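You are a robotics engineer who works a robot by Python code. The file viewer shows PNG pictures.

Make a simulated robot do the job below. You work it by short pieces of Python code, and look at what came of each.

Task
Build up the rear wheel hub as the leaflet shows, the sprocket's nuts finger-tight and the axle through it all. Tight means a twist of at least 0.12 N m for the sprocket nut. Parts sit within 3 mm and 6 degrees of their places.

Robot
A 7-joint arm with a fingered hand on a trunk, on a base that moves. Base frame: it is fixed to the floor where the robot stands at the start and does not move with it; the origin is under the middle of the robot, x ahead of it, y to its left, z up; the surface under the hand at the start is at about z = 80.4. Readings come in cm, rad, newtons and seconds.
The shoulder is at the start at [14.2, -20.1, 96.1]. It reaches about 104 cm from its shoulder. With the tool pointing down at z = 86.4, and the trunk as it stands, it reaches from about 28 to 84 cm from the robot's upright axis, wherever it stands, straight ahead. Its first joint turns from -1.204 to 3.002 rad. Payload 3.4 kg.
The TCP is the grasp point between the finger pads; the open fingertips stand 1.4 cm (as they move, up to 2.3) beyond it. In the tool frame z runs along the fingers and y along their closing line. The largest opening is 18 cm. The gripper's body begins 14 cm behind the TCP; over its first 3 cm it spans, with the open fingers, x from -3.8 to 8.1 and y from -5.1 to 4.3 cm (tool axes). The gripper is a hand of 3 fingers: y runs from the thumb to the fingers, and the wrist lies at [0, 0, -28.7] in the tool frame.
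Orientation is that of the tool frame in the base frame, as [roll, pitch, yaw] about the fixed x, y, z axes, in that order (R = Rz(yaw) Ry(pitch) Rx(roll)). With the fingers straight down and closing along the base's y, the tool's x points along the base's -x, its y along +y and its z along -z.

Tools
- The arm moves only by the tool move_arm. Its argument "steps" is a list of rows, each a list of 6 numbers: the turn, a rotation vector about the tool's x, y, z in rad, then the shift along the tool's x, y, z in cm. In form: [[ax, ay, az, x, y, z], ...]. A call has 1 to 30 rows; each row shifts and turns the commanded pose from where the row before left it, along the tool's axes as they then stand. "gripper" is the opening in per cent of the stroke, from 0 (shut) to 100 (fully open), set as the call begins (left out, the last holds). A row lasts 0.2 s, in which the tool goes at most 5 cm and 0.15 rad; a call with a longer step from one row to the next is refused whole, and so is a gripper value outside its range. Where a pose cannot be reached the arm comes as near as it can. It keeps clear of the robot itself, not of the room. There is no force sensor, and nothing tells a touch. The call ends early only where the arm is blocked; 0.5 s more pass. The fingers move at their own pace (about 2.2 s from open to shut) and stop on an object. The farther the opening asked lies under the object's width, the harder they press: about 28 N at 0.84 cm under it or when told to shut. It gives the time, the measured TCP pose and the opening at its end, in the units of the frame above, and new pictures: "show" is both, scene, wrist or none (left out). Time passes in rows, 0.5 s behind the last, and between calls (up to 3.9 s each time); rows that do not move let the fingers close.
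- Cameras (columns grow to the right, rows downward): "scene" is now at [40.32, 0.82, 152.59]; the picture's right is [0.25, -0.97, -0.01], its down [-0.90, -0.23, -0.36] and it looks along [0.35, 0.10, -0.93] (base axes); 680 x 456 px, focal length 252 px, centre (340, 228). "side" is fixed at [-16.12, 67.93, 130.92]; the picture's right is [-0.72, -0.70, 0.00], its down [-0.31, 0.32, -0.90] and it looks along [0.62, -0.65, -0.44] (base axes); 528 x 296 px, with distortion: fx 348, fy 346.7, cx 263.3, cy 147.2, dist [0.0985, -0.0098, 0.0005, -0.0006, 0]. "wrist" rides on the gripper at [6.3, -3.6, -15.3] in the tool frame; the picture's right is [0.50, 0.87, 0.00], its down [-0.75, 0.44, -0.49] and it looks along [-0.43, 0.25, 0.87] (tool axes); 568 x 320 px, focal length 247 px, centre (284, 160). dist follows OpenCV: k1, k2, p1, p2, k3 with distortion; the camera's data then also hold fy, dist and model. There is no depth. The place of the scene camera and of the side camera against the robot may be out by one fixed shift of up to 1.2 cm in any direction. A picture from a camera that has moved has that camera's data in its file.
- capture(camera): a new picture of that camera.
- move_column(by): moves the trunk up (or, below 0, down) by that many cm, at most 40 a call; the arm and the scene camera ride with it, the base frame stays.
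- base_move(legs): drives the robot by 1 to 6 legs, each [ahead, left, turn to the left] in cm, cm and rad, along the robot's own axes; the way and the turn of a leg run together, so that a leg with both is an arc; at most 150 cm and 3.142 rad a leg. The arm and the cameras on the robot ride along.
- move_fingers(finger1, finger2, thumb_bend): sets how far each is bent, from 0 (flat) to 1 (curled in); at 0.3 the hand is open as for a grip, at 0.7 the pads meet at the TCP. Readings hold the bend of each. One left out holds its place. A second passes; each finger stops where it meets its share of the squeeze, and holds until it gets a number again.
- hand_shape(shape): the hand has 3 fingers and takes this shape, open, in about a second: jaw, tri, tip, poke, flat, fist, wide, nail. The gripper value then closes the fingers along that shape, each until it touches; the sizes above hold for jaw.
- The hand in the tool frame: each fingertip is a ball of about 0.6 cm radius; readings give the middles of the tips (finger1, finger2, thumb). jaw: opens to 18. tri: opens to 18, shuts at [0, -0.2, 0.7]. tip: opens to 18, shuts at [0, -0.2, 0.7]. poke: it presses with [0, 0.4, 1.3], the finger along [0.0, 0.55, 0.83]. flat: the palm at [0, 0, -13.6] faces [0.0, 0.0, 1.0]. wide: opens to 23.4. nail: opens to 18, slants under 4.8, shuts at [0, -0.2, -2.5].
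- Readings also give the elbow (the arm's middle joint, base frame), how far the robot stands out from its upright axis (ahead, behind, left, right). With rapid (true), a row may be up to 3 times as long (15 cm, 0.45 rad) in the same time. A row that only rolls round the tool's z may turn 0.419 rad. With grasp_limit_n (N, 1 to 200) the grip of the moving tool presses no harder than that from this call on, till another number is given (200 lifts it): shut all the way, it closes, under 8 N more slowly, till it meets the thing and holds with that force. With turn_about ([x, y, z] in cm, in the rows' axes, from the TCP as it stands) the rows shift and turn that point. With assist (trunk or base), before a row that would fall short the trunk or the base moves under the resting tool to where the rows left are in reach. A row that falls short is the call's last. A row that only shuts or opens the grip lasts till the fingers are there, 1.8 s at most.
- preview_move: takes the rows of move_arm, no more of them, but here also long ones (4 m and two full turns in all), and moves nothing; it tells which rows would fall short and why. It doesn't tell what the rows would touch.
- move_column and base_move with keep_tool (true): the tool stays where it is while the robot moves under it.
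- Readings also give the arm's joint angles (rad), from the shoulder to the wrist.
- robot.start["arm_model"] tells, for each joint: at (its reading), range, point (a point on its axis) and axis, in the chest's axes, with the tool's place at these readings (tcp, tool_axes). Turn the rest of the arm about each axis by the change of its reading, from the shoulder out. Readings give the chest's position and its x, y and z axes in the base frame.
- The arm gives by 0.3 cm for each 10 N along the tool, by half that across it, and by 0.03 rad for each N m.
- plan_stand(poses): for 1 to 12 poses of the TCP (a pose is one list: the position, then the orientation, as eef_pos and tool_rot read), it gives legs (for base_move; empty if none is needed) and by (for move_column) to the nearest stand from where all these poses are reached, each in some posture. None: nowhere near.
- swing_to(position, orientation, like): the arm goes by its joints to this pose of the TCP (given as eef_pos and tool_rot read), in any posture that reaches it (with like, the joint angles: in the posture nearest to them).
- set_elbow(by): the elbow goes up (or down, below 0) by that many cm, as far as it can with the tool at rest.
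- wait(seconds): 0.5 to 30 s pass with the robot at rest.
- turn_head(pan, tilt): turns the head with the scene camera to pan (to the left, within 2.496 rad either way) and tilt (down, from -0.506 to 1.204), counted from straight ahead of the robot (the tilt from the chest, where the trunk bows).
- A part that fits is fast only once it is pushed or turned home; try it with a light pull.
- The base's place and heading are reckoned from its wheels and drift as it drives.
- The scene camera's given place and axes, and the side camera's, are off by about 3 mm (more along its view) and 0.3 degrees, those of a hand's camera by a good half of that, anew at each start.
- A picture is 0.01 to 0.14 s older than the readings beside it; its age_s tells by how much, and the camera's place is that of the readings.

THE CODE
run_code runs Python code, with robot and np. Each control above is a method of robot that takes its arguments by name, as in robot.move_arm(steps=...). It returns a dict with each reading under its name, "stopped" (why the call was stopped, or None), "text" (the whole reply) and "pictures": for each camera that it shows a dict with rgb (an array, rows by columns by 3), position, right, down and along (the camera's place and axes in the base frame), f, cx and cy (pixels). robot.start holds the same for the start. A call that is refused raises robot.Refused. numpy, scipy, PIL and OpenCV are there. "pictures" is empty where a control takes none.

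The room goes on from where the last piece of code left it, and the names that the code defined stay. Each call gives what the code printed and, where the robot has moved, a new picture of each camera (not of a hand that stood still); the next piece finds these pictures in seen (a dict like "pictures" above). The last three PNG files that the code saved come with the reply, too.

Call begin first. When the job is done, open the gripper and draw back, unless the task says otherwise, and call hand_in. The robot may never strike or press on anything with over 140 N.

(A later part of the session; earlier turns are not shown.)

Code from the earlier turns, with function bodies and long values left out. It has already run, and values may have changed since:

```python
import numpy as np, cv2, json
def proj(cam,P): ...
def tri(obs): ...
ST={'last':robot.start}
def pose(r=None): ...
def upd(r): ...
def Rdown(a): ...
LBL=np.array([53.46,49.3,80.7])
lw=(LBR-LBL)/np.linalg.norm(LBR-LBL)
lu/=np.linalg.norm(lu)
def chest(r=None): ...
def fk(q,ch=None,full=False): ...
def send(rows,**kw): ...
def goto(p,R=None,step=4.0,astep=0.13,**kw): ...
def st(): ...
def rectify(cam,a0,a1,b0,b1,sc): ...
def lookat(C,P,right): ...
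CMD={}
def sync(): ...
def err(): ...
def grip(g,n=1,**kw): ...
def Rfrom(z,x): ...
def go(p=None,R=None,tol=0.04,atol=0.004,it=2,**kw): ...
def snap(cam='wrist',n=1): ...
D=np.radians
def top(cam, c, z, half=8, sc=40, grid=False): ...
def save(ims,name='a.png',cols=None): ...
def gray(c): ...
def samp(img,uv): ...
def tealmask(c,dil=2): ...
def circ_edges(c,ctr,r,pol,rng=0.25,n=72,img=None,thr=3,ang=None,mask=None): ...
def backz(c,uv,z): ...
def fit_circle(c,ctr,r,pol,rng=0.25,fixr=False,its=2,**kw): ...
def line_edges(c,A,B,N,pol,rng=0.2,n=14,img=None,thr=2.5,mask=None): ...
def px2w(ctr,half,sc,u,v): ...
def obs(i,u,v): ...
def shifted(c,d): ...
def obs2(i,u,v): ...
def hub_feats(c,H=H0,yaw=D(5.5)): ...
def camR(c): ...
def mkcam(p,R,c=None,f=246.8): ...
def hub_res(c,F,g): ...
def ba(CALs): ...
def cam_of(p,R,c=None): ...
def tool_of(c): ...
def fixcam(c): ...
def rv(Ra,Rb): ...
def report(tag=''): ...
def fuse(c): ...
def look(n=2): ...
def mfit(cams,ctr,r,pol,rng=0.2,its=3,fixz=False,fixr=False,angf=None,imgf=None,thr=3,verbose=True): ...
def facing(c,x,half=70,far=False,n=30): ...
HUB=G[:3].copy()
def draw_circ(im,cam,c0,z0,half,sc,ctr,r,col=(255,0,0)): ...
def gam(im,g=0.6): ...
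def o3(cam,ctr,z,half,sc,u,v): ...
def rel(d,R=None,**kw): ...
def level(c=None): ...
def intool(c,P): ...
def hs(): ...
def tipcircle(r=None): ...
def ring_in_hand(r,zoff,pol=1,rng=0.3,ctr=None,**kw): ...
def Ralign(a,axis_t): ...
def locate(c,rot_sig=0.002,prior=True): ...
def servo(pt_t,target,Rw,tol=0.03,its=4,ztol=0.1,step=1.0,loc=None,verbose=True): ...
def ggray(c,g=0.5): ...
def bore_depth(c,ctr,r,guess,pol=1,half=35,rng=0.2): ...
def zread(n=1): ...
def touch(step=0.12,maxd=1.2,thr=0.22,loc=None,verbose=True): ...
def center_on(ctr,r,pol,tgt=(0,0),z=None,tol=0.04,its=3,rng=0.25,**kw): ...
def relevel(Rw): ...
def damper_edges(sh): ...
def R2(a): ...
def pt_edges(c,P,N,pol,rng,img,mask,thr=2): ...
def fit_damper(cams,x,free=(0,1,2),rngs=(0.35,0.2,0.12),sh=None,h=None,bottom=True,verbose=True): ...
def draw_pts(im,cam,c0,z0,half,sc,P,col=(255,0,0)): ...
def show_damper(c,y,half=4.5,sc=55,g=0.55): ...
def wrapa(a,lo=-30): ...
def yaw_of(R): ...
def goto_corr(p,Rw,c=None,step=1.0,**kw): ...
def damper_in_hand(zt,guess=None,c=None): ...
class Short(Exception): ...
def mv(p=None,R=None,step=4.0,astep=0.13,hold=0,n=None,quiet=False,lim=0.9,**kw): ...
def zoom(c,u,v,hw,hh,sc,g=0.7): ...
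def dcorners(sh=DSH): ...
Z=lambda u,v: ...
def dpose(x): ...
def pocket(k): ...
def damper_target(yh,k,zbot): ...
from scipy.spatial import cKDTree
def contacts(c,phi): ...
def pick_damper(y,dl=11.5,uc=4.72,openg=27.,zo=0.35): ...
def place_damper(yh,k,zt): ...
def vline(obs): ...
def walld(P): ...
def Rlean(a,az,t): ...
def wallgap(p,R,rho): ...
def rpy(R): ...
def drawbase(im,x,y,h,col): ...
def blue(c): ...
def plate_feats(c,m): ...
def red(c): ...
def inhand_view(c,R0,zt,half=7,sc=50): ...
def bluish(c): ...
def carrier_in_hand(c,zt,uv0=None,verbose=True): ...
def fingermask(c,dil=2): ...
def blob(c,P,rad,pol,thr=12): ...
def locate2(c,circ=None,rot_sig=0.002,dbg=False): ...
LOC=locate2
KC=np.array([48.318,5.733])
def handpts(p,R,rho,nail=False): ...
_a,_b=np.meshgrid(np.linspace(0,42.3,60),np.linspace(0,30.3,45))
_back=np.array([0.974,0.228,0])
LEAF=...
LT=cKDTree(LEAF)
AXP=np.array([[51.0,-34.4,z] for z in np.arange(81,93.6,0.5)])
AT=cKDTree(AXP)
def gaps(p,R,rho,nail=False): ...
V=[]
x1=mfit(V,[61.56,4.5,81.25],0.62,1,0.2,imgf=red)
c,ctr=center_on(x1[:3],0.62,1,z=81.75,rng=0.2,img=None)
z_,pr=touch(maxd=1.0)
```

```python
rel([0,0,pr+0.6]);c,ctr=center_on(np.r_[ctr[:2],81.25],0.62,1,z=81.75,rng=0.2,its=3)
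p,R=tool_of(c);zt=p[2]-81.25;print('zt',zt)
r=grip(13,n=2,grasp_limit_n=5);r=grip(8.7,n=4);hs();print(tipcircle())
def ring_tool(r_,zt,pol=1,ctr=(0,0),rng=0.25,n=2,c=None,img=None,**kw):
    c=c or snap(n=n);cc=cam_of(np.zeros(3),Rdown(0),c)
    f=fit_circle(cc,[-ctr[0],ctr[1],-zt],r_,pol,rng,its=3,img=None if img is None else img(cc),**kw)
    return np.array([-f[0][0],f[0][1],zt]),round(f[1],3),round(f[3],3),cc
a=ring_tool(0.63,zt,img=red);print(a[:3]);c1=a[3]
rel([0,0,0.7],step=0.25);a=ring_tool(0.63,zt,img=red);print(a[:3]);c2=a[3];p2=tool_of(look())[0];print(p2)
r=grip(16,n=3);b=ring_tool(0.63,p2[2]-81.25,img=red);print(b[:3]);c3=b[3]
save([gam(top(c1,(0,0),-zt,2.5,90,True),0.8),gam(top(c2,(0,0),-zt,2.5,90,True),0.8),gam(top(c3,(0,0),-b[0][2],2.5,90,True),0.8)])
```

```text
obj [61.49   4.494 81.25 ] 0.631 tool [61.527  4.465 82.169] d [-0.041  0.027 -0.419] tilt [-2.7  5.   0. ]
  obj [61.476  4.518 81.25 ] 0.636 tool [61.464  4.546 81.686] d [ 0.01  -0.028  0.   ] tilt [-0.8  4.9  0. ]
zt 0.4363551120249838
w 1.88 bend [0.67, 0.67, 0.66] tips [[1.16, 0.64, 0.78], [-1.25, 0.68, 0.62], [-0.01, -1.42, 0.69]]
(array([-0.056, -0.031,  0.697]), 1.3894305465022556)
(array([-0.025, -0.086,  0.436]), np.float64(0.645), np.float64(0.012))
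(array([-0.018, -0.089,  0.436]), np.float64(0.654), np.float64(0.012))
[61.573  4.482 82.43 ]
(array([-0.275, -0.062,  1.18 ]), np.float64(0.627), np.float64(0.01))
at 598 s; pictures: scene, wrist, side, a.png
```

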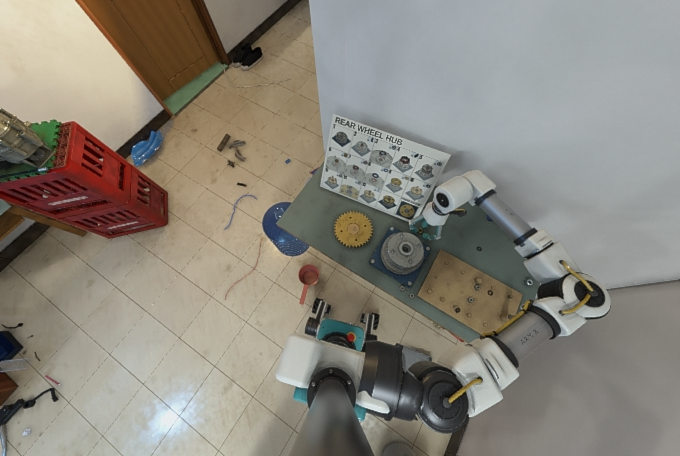

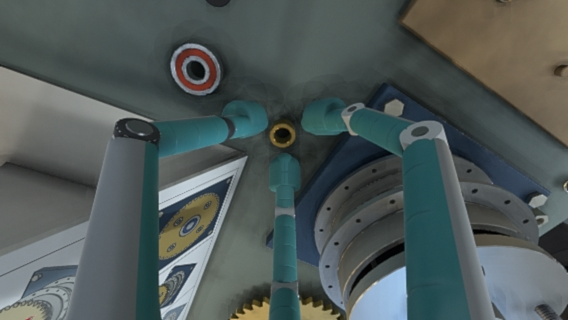

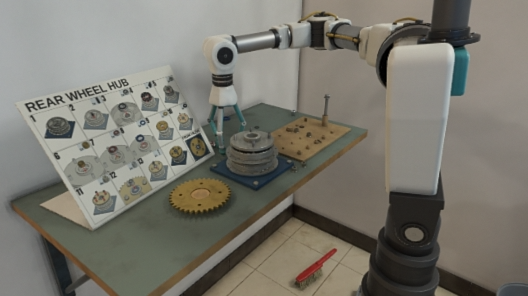

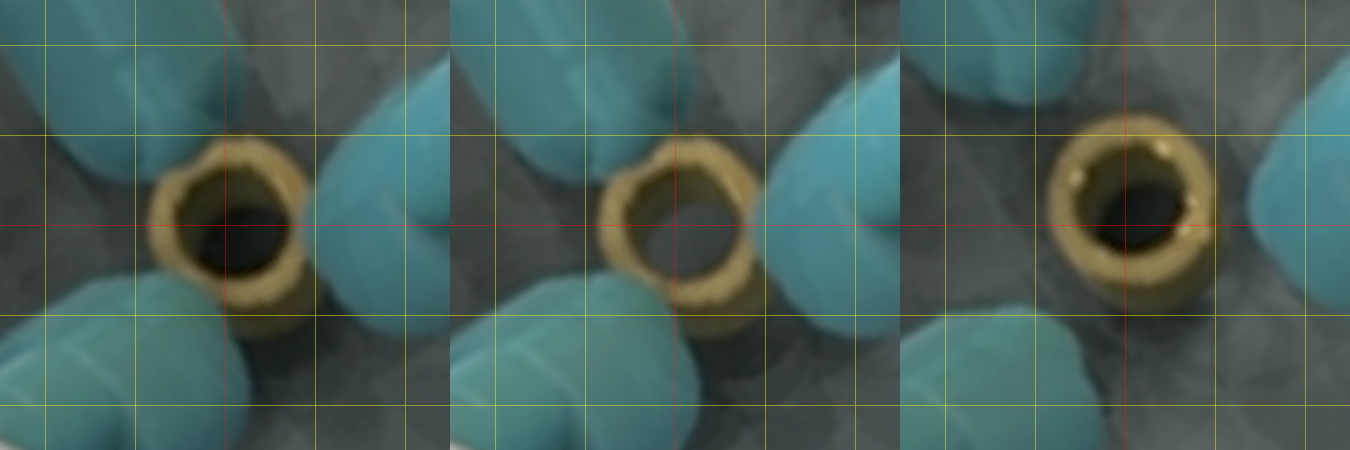

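```python
def regrip_collar(gh):
    grip(17,n=2)
    c=look();f=fit_circle(c,np.r_[backz(c,proj(cam_of(*tool_of(c)),tool_of(c)[0]-[0,0,1.1]),81.25)[:2],81.25],0.63,1,0.45,img=red(c),its=3)
    c,ct=center_on(f[0],0.62,1,z=81.72,rng=0.2,its=3,tol=0.05)
    zt=tool_of(c)[0][2]-81.25
    grip(13,n=2,grasp_limit_n=5);grip(gh,n=4)
    return zt
import io,contextlib
for gh,gr in [(8.7,11.0),(9.3,11.2),(8.7,10.6),(9.3,12.5)]:
    with contextlib.redirect_stdout(io.StringIO()): zt=regrip_collar(gh)
    rel([0,0,0.7],step=0.25);a=ring_tool(0.63,zt,img=red);w=ST['last']['width'];p2=tool_of(look())[0]
    r=grip(gr,n=4);w2=r['width'];b0=ring_tool(0.63,zt,img=red,rng=0.15)
    grip(17,n=2);b=ring_tool(0.63,p2[2]-81.25,img=red,rng=0.4);print(gh,gr,'w',w,w2,'held',a[:3],'landed',b[:3],'delta',(b[0]-a[0])[:2])
```

```text
8.7 11.0 w 1.81 1.98 held (array([0.002, 0.035, 0.499]), np.float64(0.644), np.float64(0.008)) landed (array([-0.031, -0.071,  1.247]), np.float64(0.634), np.float64(0.007)) delta [-0.033 -0.106]
9.3 11.2 w 1.86 1.98 held (array([ 0.057, -0.082,  0.458]), np.float64(0.639), np.float64(0.007)) landed (array([-0.286, -0.259,  1.071]), np.float64(0.634), np.float64(0.008)) delta [-0.342 -0.177]
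8.7 10.6 w 1.89 1.84 held (array([-0.042, -0.096,  0.351]), np.float64(0.637), np.float64(0.011)) landed (array([-0.281, -0.305,  1.048]), np.float64(0.628), np.float64(0.005)) delta [-0.238 -0.209]
9.3 12.5 w 1.87 2.27 held (array([-0.032, -0.122,  0.599]), np.float64(0.645), np.float64(0.015)) landed (array([-0.253, -0.343,  1.272]), np.float64(0.639), np.float64(0.009)) delta [-0.22  -0.221]
at 628 s; pictures: scene, wrist, side
```

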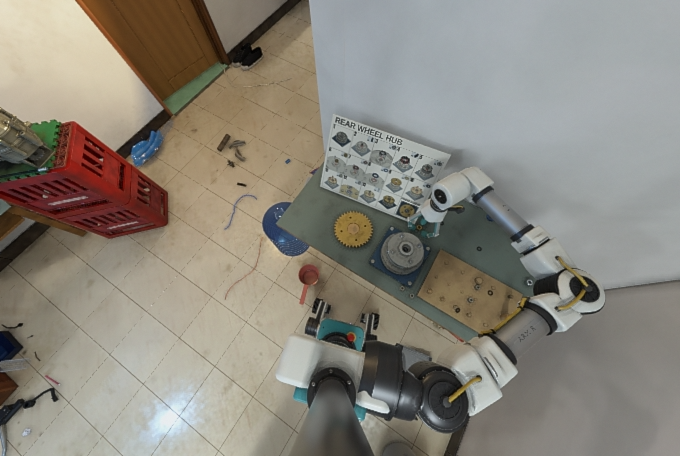

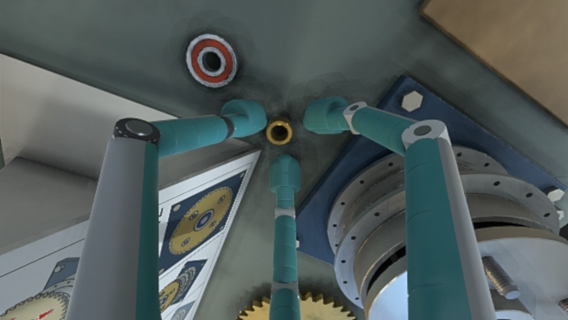

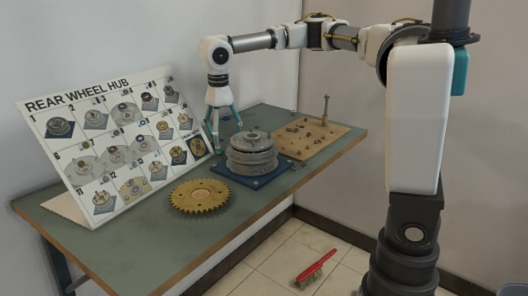

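```python
mv(CMD['p']+[0,0,0],quiet=True)
for gh,gr in [(8.7,11.0),(8.7,11.0),(8.0,11.0),(8.7,40),(8.7,40)]:
    with contextlib.redirect_stdout(io.StringIO()): zt=regrip_collar(gh)
    rel([0,0,0.7],step=0.25);a=ring_tool(0.63,zt,img=red);w=ST['last']['width'];p2=tool_of(look())[0];tp=np.array(ST['last']['fingertips'])
    if gr>20: 
        print(gaps(p2,CMD['R'],3.0));gr=26
    r=grip(gr,n=4);w2=r['width']
    grip(17,n=2);b=ring_tool(0.63,p2[2]-81.25,img=red,rng=0.4);print(gh,gr,'w',w,w2,'held',a[0],'rho',np.hypot(tp[:,0],tp[:,1]),'delta',(b[0]-a[0])[:2],p2)
```

```text
8.7 11.0 w 1.97 2.14 held [ 0.068 -0.1    0.451] rho [1.42  1.239 1.51 ] delta [-0.003 -0.059] [62.36   5.949 82.428]
8.7 11.0 w 1.93 2.07 held [ 0.112 -0.188  0.428] rho [1.454 1.254 1.5  ] delta [ 0.255 -0.092] [62.547  5.907 82.342]
8.0 11.0 w 1.65 1.9 held [0.056 0.038 0.432] rho [1.418 1.392 1.27 ] delta [ 0.208 -0.229] [62.964  5.55  82.372]
{'leaf': np.float64(1.2), 'wall': np.float64(14.0), 'axle': np.float64(32.8)}
8.7 26 w 1.9 4.84 held [ 0.02  -0.01   0.495] rho [1.47  1.407 1.431] delta [0.224 0.232] [63.218  5.389 82.443]
{'leaf': np.float64(1.6), 'wall': np.float64(14.4), 'axle': np.float64(32.3)}
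8.7 26 w 1.86 4.78 held [-0.021 -0.047  0.646] rho [1.326 1.408 1.39 ] delta [0.221 0.22 ] [62.855  5.044 82.438]
at 670 s; pictures: scene, wrist, side
```

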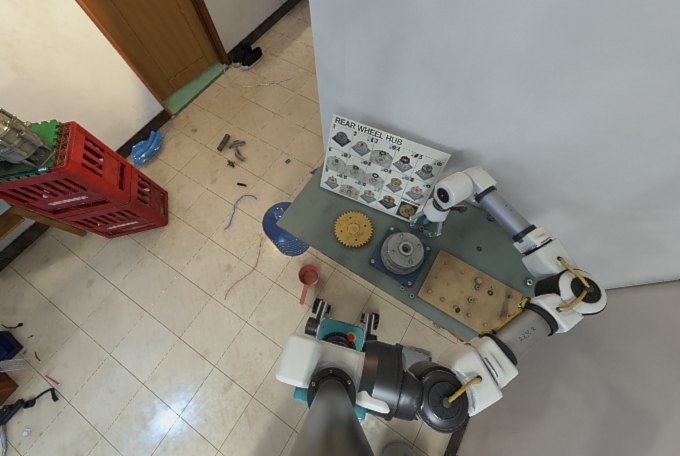

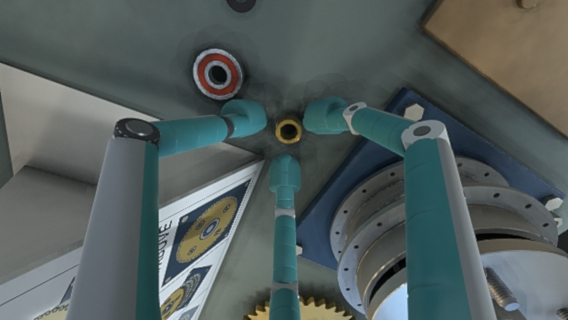

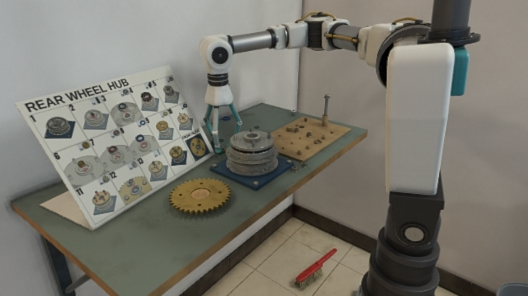

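```python
with contextlib.redirect_stdout(io.StringIO()): zt=regrip_collar(8.7)
print(zt);rel([0,-0.5,1.5],step=0.5);a=ring_tool(0.63,zt,img=red);print(a[:3]);hs()
mv([61,3,94.5],step=2,quiet=True);mv(np.r_[KC,93.5],Rdown(D(157)),step=2,hold=2,quiet=True)
a=ring_tool(0.63,zt,img=red);print(a[:3]);HELD=[(a[0],1.05),(a[0]+[0,0,1.2],1.05)]
c=servo(a[0],np.r_[KC,92.0],Rdown(D(157)),tol=0.03,its=4)
z_,pr=touch(step=0.1,maxd=0.9,thr=0.15,loc=LOC);print(z_,pr)
rel([0,0,pr+0.1])
a=ring_tool(0.63,zt,img=red);print(a[:3]);hs()
c=LOC(snap(n=2));p,R=tool_of(c);print('collar top',p+R@a[0],KC)
im=gam(top(c,KC,89.5,2.5,140),0.7);draw_circ(im,c,KC,89.5,2.5,140,np.r_[KC,89.5],0.97);draw_circ(im,c,KC,89.5,2.5,140,p+R@(a[0]+[0,0,1.2]),0.92,(0,255,0));save(im)
```

```text
0.506789449710098
(array([ 0.072, -0.156,  0.507]), np.float64(0.643), np.float64(0.016))
w 1.92 bend [0.67, 0.67, 0.65] tips [[1.25, 0.61, 0.6], [-1.03, 0.76, 0.64], [-0.03, -1.48, 0.68]]
(array([ 0.073, -0.213,  0.507]), np.float64(0.664), np.float64(0.009))
  at [48.358  5.946 93.131] d [-0.04  -0.213 -1.131] rot [-4.8  6.7 -4.2] shift [-0.046  0.103  0.16 ]
  at [48.407  5.74  91.94 ] d [-0.089 -0.007  0.06 ] rot [ 5.2  1.7 -6.1] shift [-0.073  0.107  0.116]
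  at [48.314  5.744 92.029] d [ 0.004 -0.011 -0.029] rot [-0.9 -3.3  3.2] shift [-0.008  0.137  0.107]
cmd [92.43 92.33 92.23 92.13 92.03 91.93 91.83 91.73 91.63 91.53] z [92.53 92.5  92.37 92.16 92.15 92.03 91.93 91.86 91.84 91.82]
91.8190615397531 0.18430527267692298
(array([ 0.066, -0.19 ,  0.507]), np.float64(0.657), np.float64(0.012))
w 1.99 bend [0.67, 0.68, 0.65] tips [[1.26, 0.66, 0.61], [-1.14, 0.63, 0.54], [-0.05, -1.5, 0.67]]
collar top [48.188  5.69  91.324] [48.318  5.733]
at 687 s; pictures: scene, wrist, side, a.png
```

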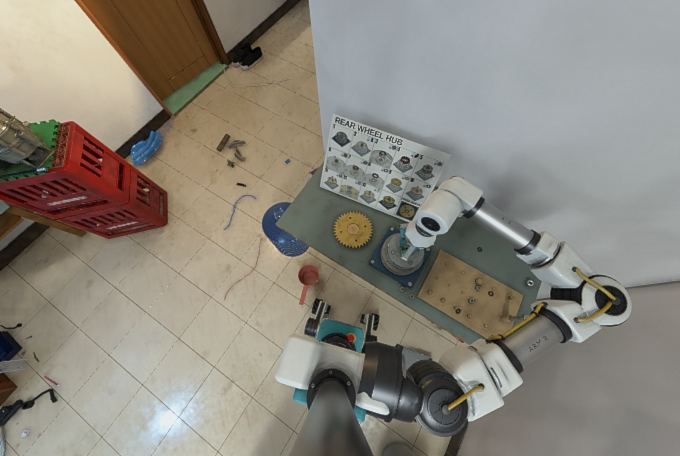

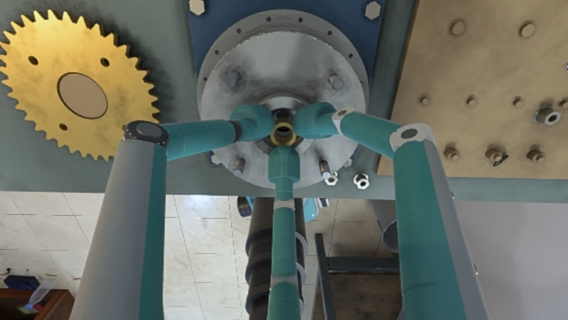

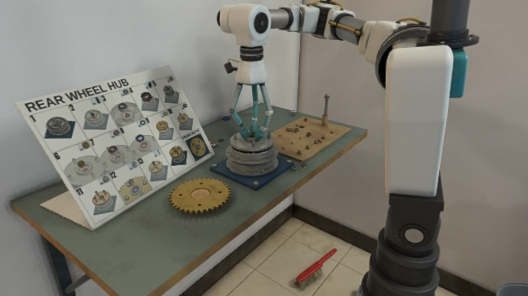

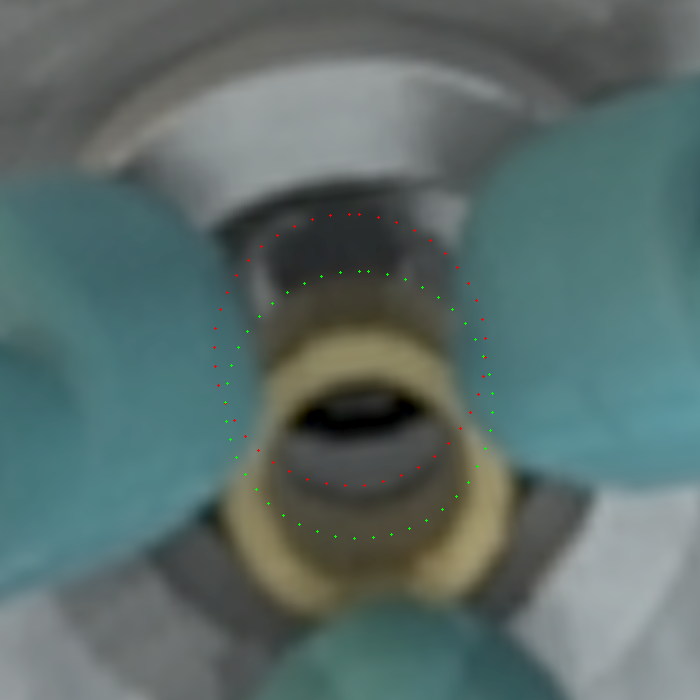

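```python
rel([0,0,0.12])
for i in range(5):
    c=LOC(snap(n=2));a=ring_tool(0.64,zt,img=red,c=c);p,R=tool_of(c);P=p+R@a[0];d=np.r_[KC,91.42]-P;print(P,d,a[1])
    if np.linalg.norm(d[:2])<0.035 and abs(d[2])<0.12:break
    rel(d*[0.8,0.8,0.7])
if np.linalg.norm(d[:2])<0.05:
    grip(11,n=5);hs();c1=LOC(snap(n=2));grip(16,n=3);rel([0,0,1.5],gripper=40.);HELD=[]
    c2=LOC(snap(n=3))
    save([gam(top(c_,KC,89.5,2.5,110),0.7) for c_ in (c1,c2)])
```

```text
[48.219  5.667 91.416] [0.099 0.066 0.004] 0.646
[48.308  5.692 91.414] [0.01  0.041 0.006] 0.651
[48.318  5.7   91.404] [0.    0.033 0.016] 0.652
w 2.1 bend [0.67, 0.67, 0.65] tips [[1.18, 0.69, 0.56], [-1.23, 0.55, 0.55], [-0.03, -1.65, 0.68]]
at 693 s; pictures: scene, wrist, side, a.png
```

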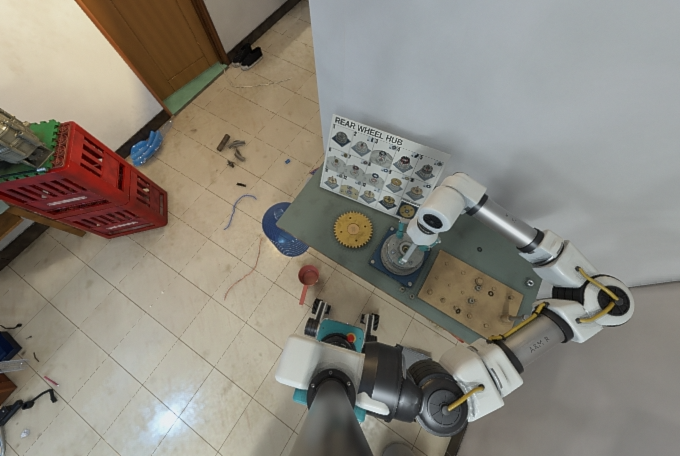

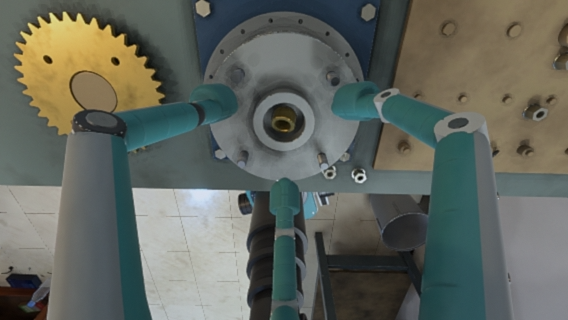

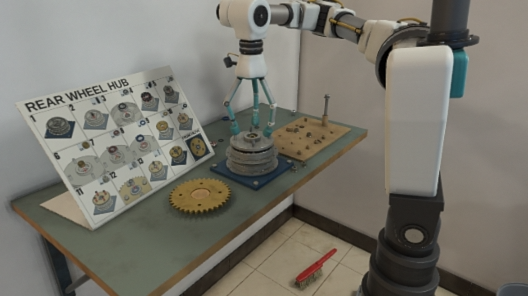

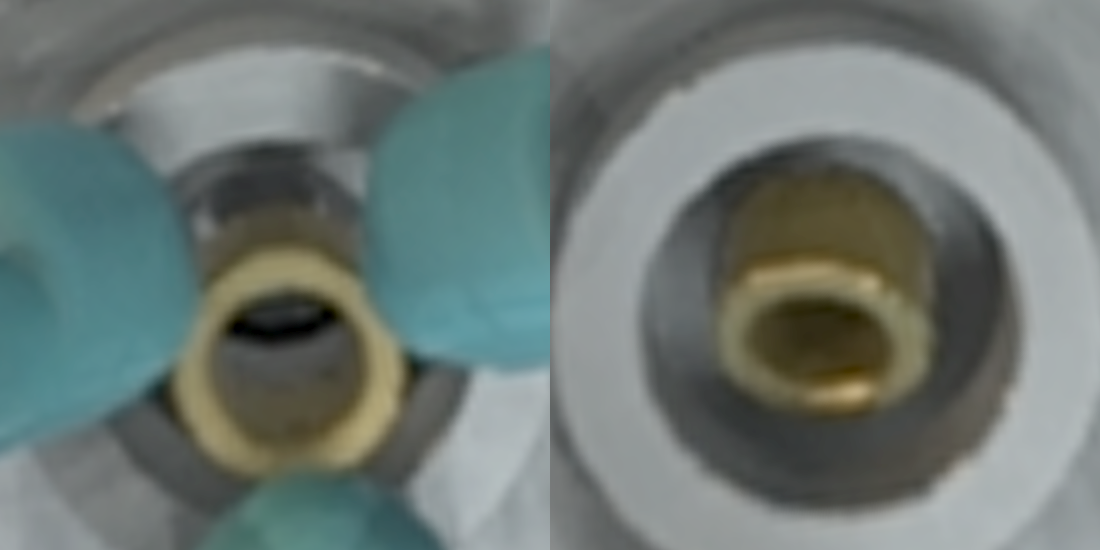

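```python
V=[c2]
for a in (247,67,-15):
    mv(np.r_[KC,93.6],Rdown(D(a)),hold=2,quiet=True);V.append(LOC(snap(n=3)))
save([gam(top(c_,KC,90.3,2.0,100,True),0.7) for c_ in V])
```

```text
at 712 s; pictures: scene, wrist, side, a.png
```

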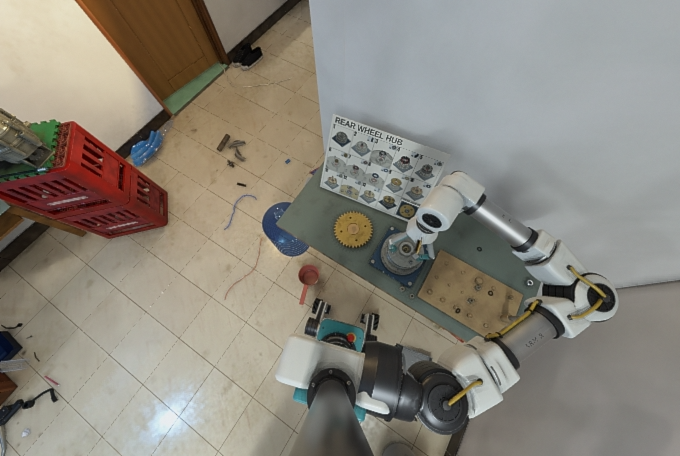

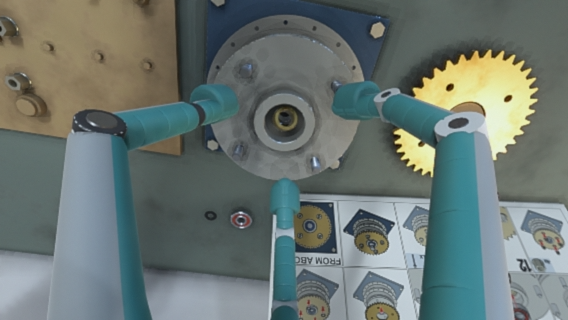

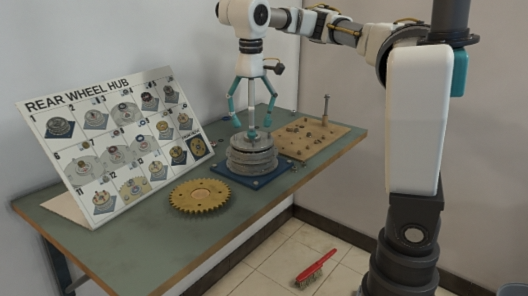

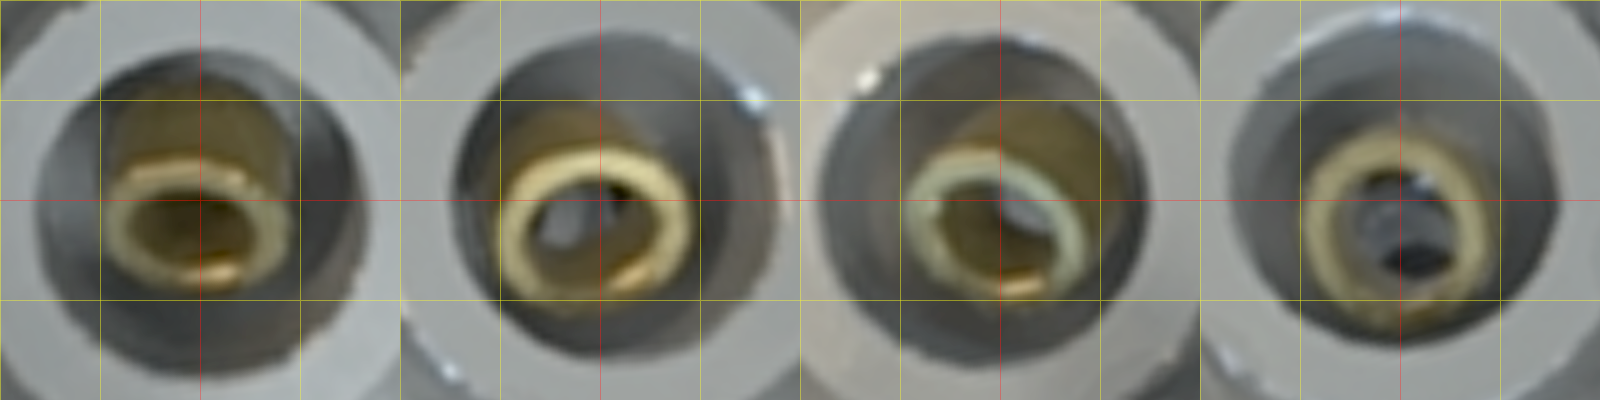

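```python
Pt,e=tri([o3(c_,KC,90.3,2.0,100,u,v) for c_,(u,v) in zip(V,[(193,223),(194,228),(196,224),(196,228)])]);print(Pt-np.r_[KC,0],e)
mv(np.r_[KC,94],Rdown(D(120)),quiet=True);mv(np.r_[KC,94],Rdown(D(261)),quiet=True)
r=upd(robot.move_fingers(finger1=0.3,finger2=0.3,thumb_bend=0.68));upd(robot.wait(seconds=1));hs()
tb=np.array(ST['last']['fingertips'][2])
# the ball's place from the picture and the reading
c=snap(n=2);cc=cam_of(np.zeros(3),Rdown(0),c)
im=gam(top(cc,(0,-1),-0.7,2.5,120,True),0.8);draw_circ(im,cc,(0,-1),-0.7,2.5,120,[-tb[0],tb[1],-0.7],0.65);save(im)
```

```text
[-0.258  0.054 90.248] [array([0.2, 0.1]), array([ 0.3, -0.1]), array([ 0.2, -0. ]), array([0.1, 0.1])]
w 6.36 bend [0.42, 0.42, 0.66] tips [[5.91, 3.39, 0.74], [-5.98, 3.49, 0.81], [0.03, -1.71, 0.85]]
at 726 s; pictures: scene, wrist, side, a.png
```

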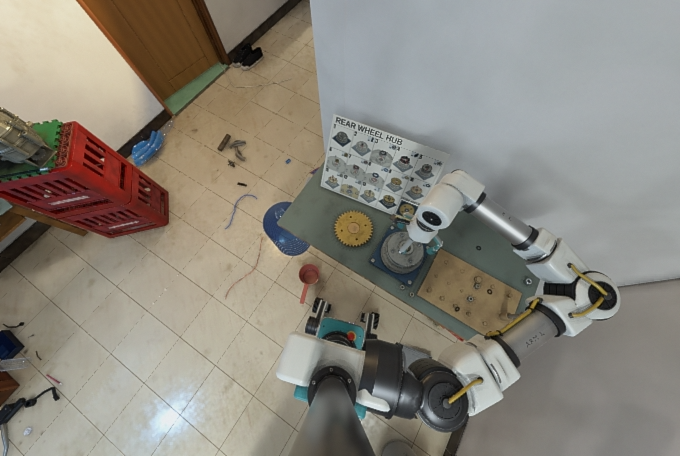

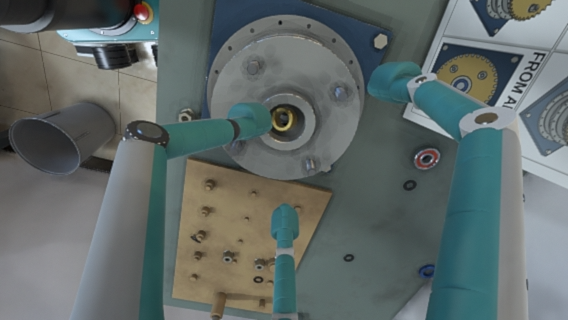

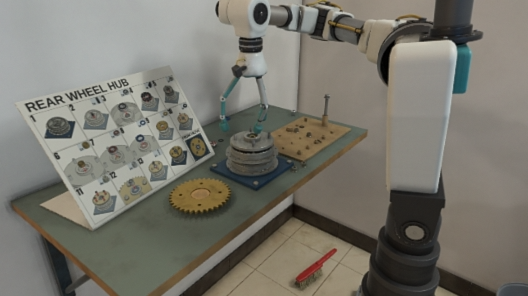

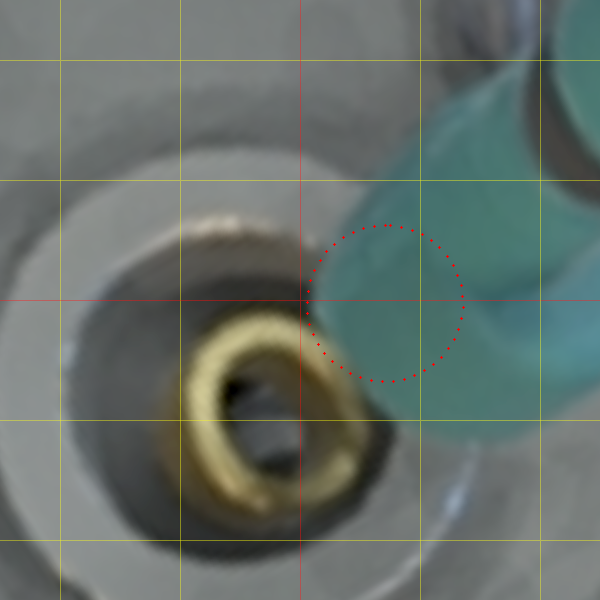

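```python
r=upd(robot.move_fingers(finger1=0.3,finger2=0.3));hs();upd(robot.wait(seconds=1));hs()
tb=np.array(ST['last']['fingertips'][2]);tb[0]=0.0
Rw=Rdown(D(261));ux=np.array([np.cos(D(-10)),np.sin(D(-10)),0])
c=servo(tb,np.r_[KC,91.7]-0.33*ux,Rw,tol=0.04,its=4)
ims=[gam(top(c,KC,90.5,2.2,90,True),0.7)]
c=servo(tb,np.r_[KC,90.75]-0.33*ux,Rw,tol=0.05,its=2,step=0.25);hs()
ims.append(gam(top(c,KC,90.5,2.2,90,True),0.7))
p,R=tool_of(c);draw_circ(ims[-1],c,KC,90.5,2.2,90,p+R@tb,0.62)
save(ims)
```

```text
w 6.74 bend [0.39, 0.38, 0.68] tips [[6.57, 3.75, 0.9], [-6.81, 3.91, 0.91], [-0.01, -1.1, 0.65]]
w 7.31 bend [0.36, 0.34, 0.68] tips [[7.05, 4.13, 0.94], [-7.52, 4.33, 0.87], [-0.01, -1.1, 0.65]]
  at [47.207  5.91  93.225] d [ 0.786 -0.12  -1.525] rot [  0.5   2.7 -11.5] shift [0.032 0.107 0.113]
  at [47.937  5.883 91.64 ] d [ 0.056 -0.093  0.06 ] rot [-1.8  1.4 -2.7] shift [ 0.042  0.103 -0.015]
  at [47.992  5.77  91.716] d [ 0.001  0.021 -0.016] rot [-1.7  1.8 -3. ] shift [-0.025 -0.006  0.076]
  at [47.993  5.771 91.717] d [-0.     0.02  -0.967] rot [-1.8  1.5 -2.9] shift [-0.019 -0.005  0.077]
  at [48.061  5.702 90.851] d [-0.068  0.089 -0.101] rot [-2.2  1.6 -3. ] shift [ 0.042  0.118 -0.035]
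w 8.66 bend [0.3, 0.3, 0.68] tips [[8.39, 4.8, 0.69], [-8.28, 4.82, 0.81], [0.03, -1.12, 0.74]]
at 732 s; pictures: scene, wrist, side, a.png
```

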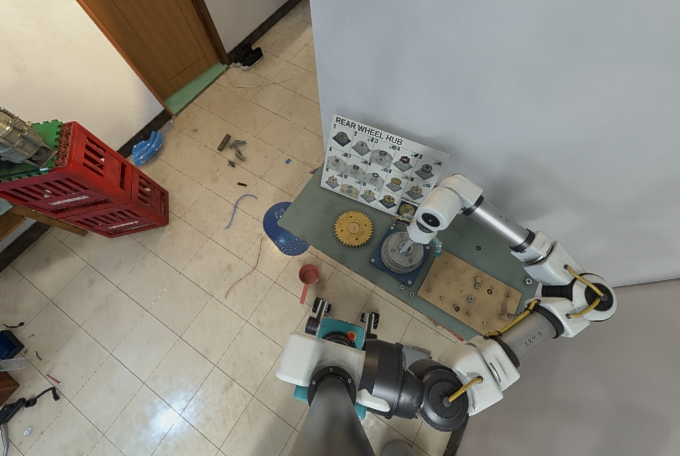

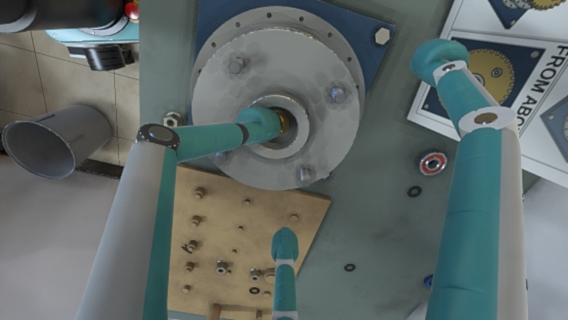

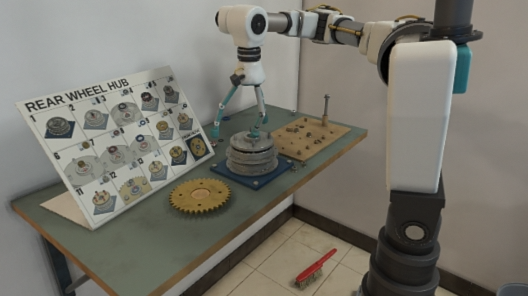

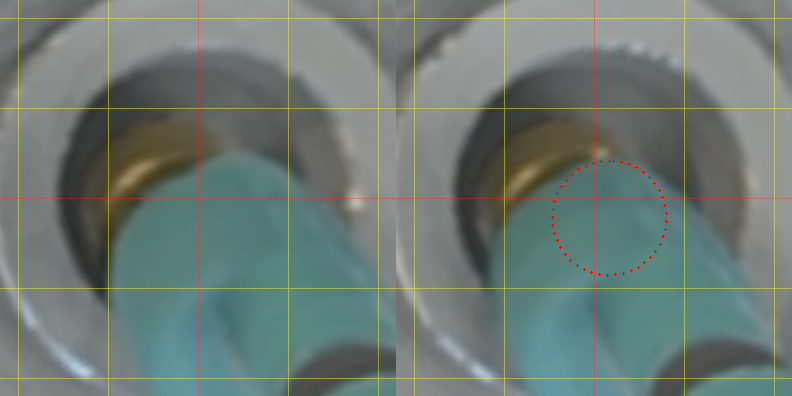

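```python
tb=np.array([0,-1.11,0.7]);ims=[]
for s_,z in [(-0.2,90.72),(0.05,90.8),(0.3,90.95),(0.55,91.05)]:
    p,R=tool_of(c);rel(np.r_[KC,z]+s_*ux-(p+R@tb),step=0.1);c=LOC(snap(n=2));p,R=tool_of(c);print(p+R@tb-np.r_[KC,0],ST['last']['fingertips'][2])
    ims.append(gam(top(c,KC,90.5,2.2,90,True),0.7))
save(ims)
```

```text
[-0.206  0.069 90.635] [0.03, -1.12, 0.74]
[ 0.031  0.001 90.771] [0.03, -1.12, 0.74]
[ 0.372 -0.101 91.022] [0.03, -1.12, 0.74]
[ 0.473 -0.035 91.081] [0.03, -1.12, 0.74]
at 737 s; pictures: scene, wrist, side, a.png
```

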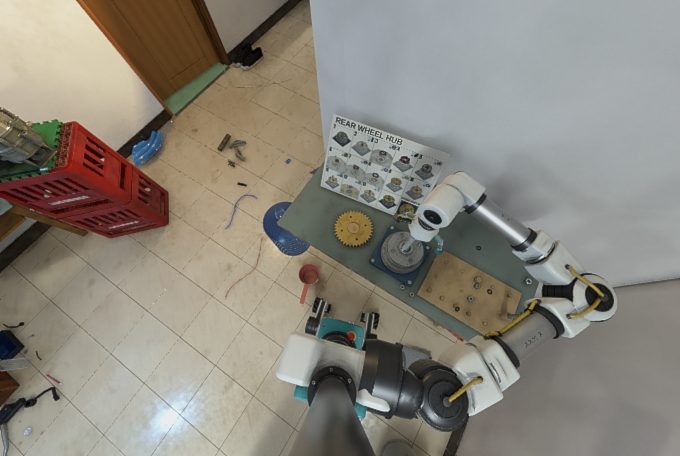

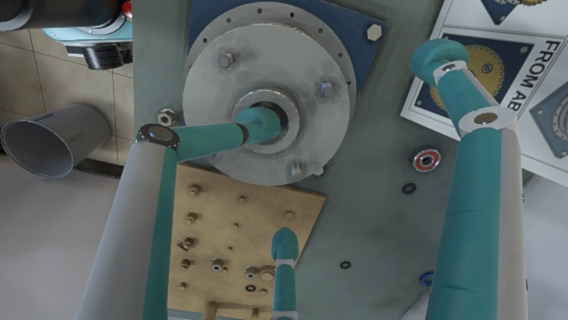

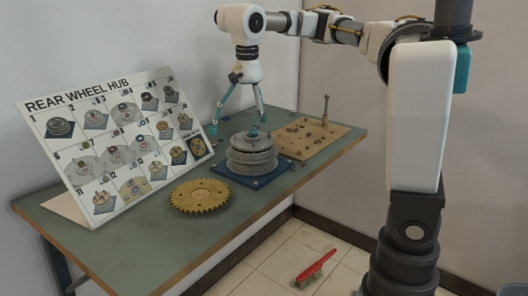

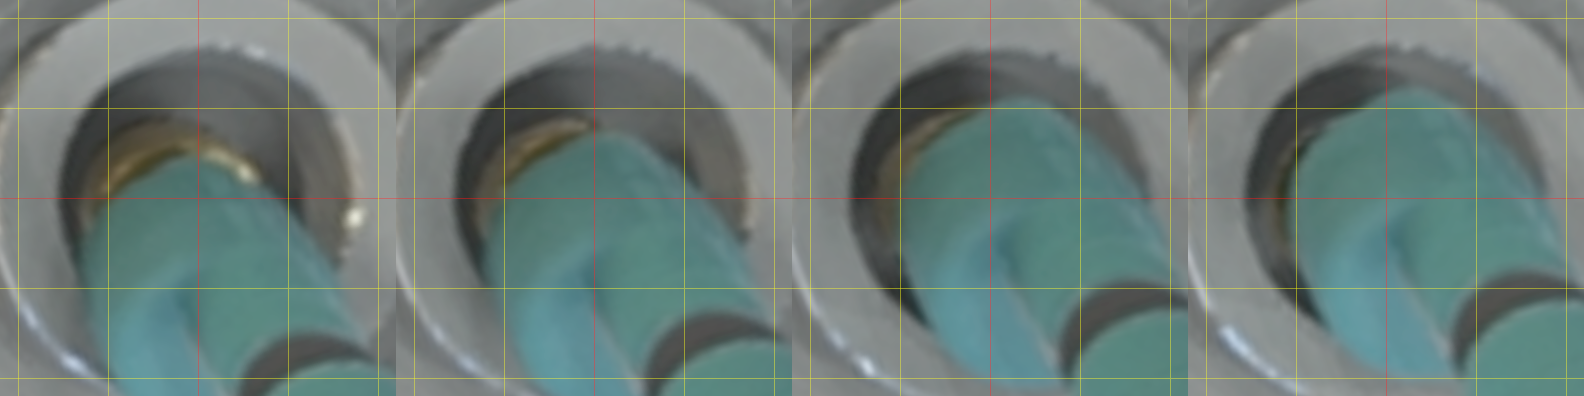

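```python
rel([0,0,2.3],step=0.5);r=grip(60,n=6);hs()
V=[]
for a in (261,160,60):
    mv(np.r_[KC,93.6],Rdown(D(a)),hold=2,quiet=True);V.append(LOC(snap(n=3)))
save([gam(top(c_,KC,89.5,2.2,100,True),0.6) for c_ in V])
```

```text
w 10.72 bend [0.46, 0.46, 0.47] tips [[5.21, 2.93, 0.76], [-5.24, 2.89, 0.72], [-0.02, -5.99, 0.74]]
at 747 s; pictures: scene, wrist, side, a.png
```

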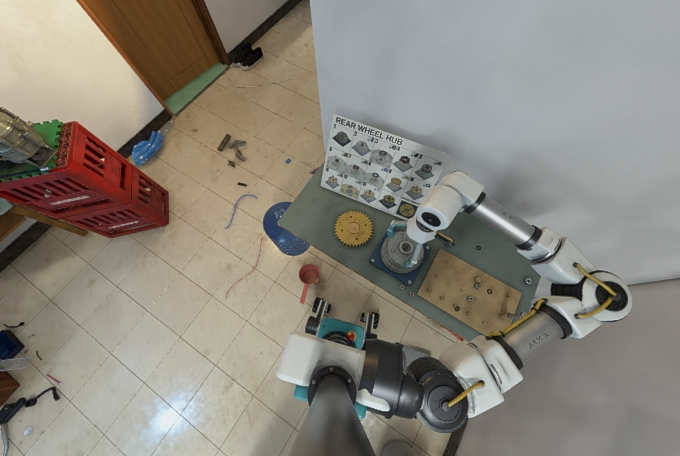

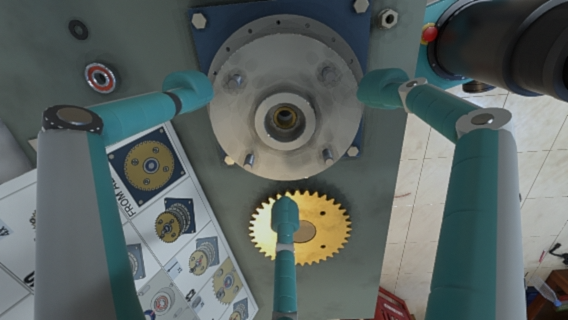

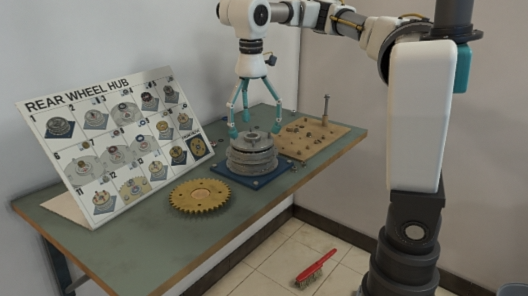

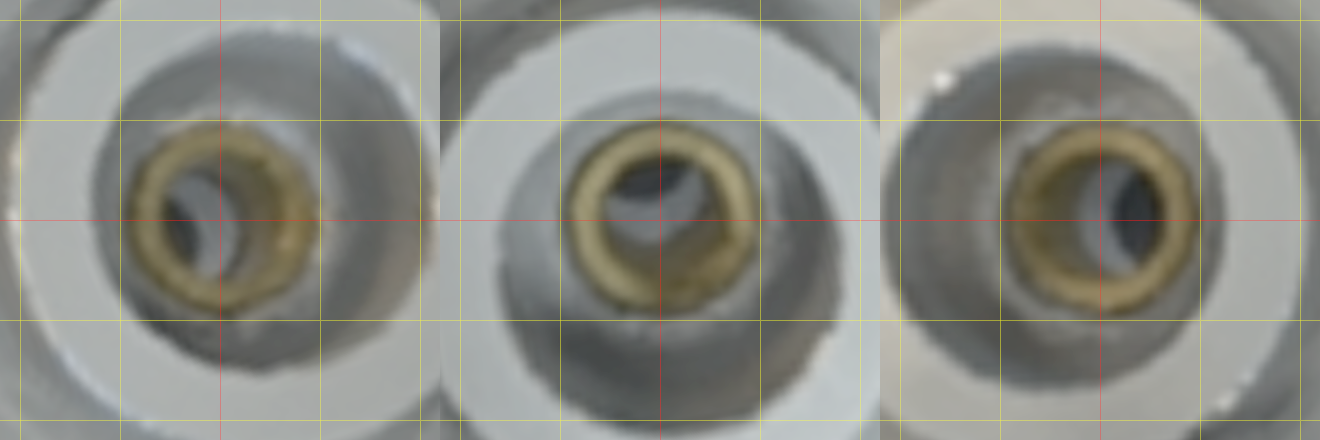

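```python
x=mfit(V,np.r_[KC,89.45],0.63,1,0.15,imgf=red)
xb=mfit(V,np.r_[KC,90.7],1.63,1,0.2);xo=mfit(V,xb[:3],2.38,-1,0.2,thr=2)
KC=(xb[:2]+xo[:2])/2;CIRC=[(np.r_[KC,90.7],1.626,1),(np.r_[KC,90.7],2.381,-1)]
for a in (0,5,10,15,20,120,125,130,135,140,245,250,255):
    print(a,[float(gaps([69.1,4.5,z],Rdown(D(a)),2.75)['leaf']) for z in (81.4,83,85,88)])
mv(np.r_[KC,95],gripper=30.,quiet=True);mv([66,-3,95],Rdown(D(10)),quiet=True);mv([68.5,-2,86],quiet=True,hold=2)
V=[look()]
mv([69.0,3.5,85],hold=2,quiet=True);V.append(look(3));print(gaps(pose()[0],pose()[1],3.3))
save([gam(top(c_,(69.1,4.5),81.0,2.5,100,True),0.8) for c_ in V])
```

```text
[48.351  5.703 89.552  0.667] n [70, 71, 72] med 0.015
[48.322  5.734 90.704  1.624] n [72, 72, 72] med 0.011
[48.318  5.735 90.694  2.382] n [72, 72, 72] med 0.01
0 [1.0, 1.4, 1.7, 2.4]
5 [1.2, 1.7, 2.0, 2.0]
10 [1.2, 1.7, 2.0, 1.5]
15 [1.2, 1.7, 1.5, 1.1]
20 [1.2, 1.4, 1.1, 0.8]
120 [1.0, 1.4, 1.7, 2.4]
125 [1.2, 1.7, 2.0, 2.0]
130 [1.2, 1.7, 2.0, 1.5]
135 [1.2, 1.7, 1.5, 1.1]
140 [1.2, 1.4, 1.1, 0.8]
245 [0.9, 1.7, 2.0, 2.0]
250 [1.2, 1.7, 2.0, 1.5]
255 [1.2, 1.7, 1.5, 1.1]
{'leaf': np.float64(2.4), 'wall': np.float64(9.6), 'axle': np.float64(32.6)}
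at 753 s; pictures: scene, wrist, side, a.png
```

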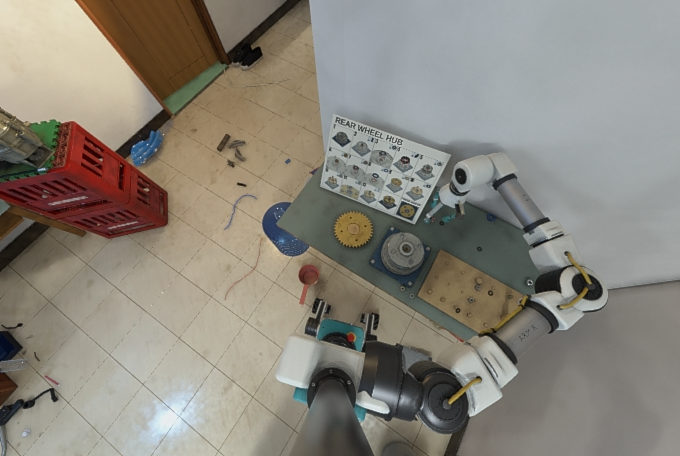

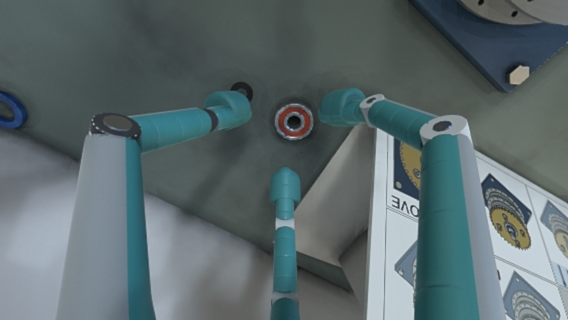

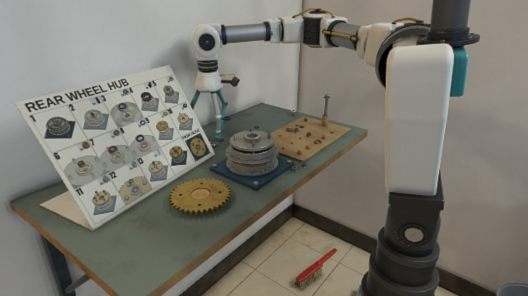

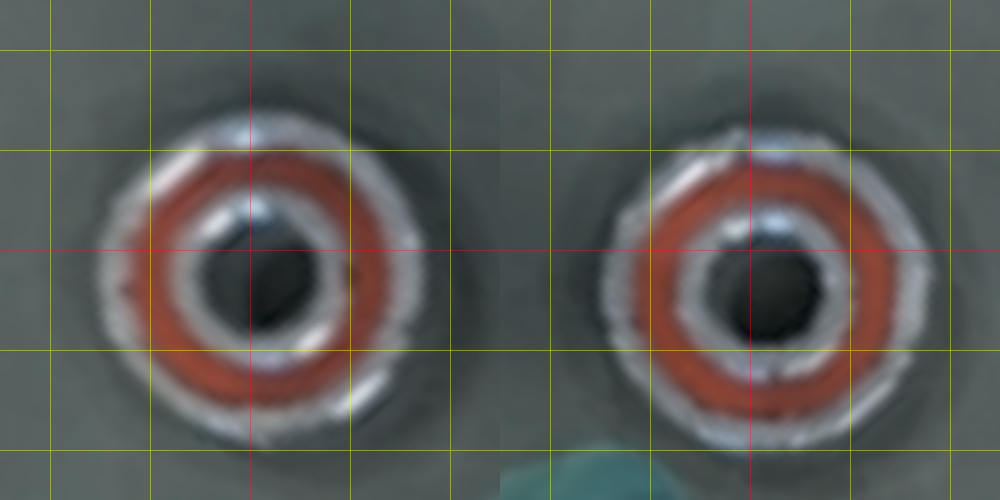

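```python
def redness(c):
    im=c['rgb'].astype(np.float32);return im[...,0]-im[...,1]
x1=mfit(V,[68.75,4.35,81.05],1.3,-1,0.25,imgf=redness,fixz=True);x2=mfit(V,x1[:3],0.92,1,0.2,imgf=redness,fixz=True);x3=mfit(V,x1[:3],1.62,-1,0.2,fixz=True)
def center_on(ctr,r,pol,tgt=(0,0),z=None,tol=0.04,its=3,rng=0.25,imgf=None,gain=0.85,**kw):
    ctr=np.array(ctr,float)
    for i in range(its):
        c=look();p,R=tool_of(c);f=fit_circle(c,ctr,r,pol,rng,its=3,img=None if imgf is None else imgf(c),**kw);ctr=f[0]
        d=ctr-(p+R@np.array([tgt[0],tgt[1],p[2]-ctr[2]]));d[2]=0 if z is None or (i>0 and abs(z-p[2])<0.15) else z-p[2]
        print('  obj',ctr,round(f[1],3),'tool',p,'d',d,'tilt',(np.cross(R[:,2],[0,0,-1])*1000).round(1))
        if (np.linalg.norm(d[:2])<tol and abs(d[2])<0.1) or i==its-1:break
        rel(d*(gain if i else 1),step=0.8)
    return c,ctr
mv([x1[0],x1[1],83.5],gripper=24.,hold=2,quiet=True,step=1);relevel(Rdown(D(10)))
c,ctr=center_on(x1[:3],x1[3],-1,z=81.95,imgf=redness)
z_,pr=touch(maxd=1.1);print(z_,pr,'table',z_-1.385);zc=z_
rel([0,0,pr+0.6])
c,ctr=center_on(np.r_[ctr[:2],zc-1.385+1.0],x1[3],-1,z=zc+0.13,imgf=redness,its=4)
RB=x1[3]
```

```text
[68.795  4.361 81.05   1.285] n [72, 72] med 0.028
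[68.8    4.355 81.05   0.918] n [72, 62] med 0.021
[68.709  4.333 81.05   1.602] n [68, 65] med 0.026
  obj [68.756  4.338 81.05 ] 1.3 tool [68.867  4.505 83.586] d [-0.099 -0.173 -1.636] tilt [-2.  -4.8 -0. ]
  obj [68.827  4.332 81.05 ] 1.292 tool [68.804  4.376 81.948] d [ 0.027 -0.045  0.   ] tilt [-1.4 -4.7 -0. ]
  obj [68.708  4.31  81.05 ] 1.293 tool [68.742  4.248 81.842] d [-0.029  0.061  0.   ] tilt [-0.7 -5.3 -0. ]
cmd [81.86 81.74 81.62 81.5  81.38 81.26] z [81.84 81.73 81.52 81.5  81.43 81.41]
81.4144167639817 0.17254348066146008 table 80.0294167639817
  obj [68.779  4.254 81.029] 1.293 tool [68.828  4.215 81.911] d [-0.044  0.038 -0.366] tilt [-1.2 -5.9 -0. ]
  obj [68.79   4.264 81.029] 1.295 tool [68.838  4.187 81.6  ] d [-0.045  0.076  0.   ] tilt [-1.6 -5.5 -0. ]
  obj [68.702  4.233 81.029] 1.293 tool [68.704  4.222 81.481] d [0.    0.011 0.   ] tilt [-0.9 -5.6 -0. ]
at 762 s; pictures: scene, wrist, side
```

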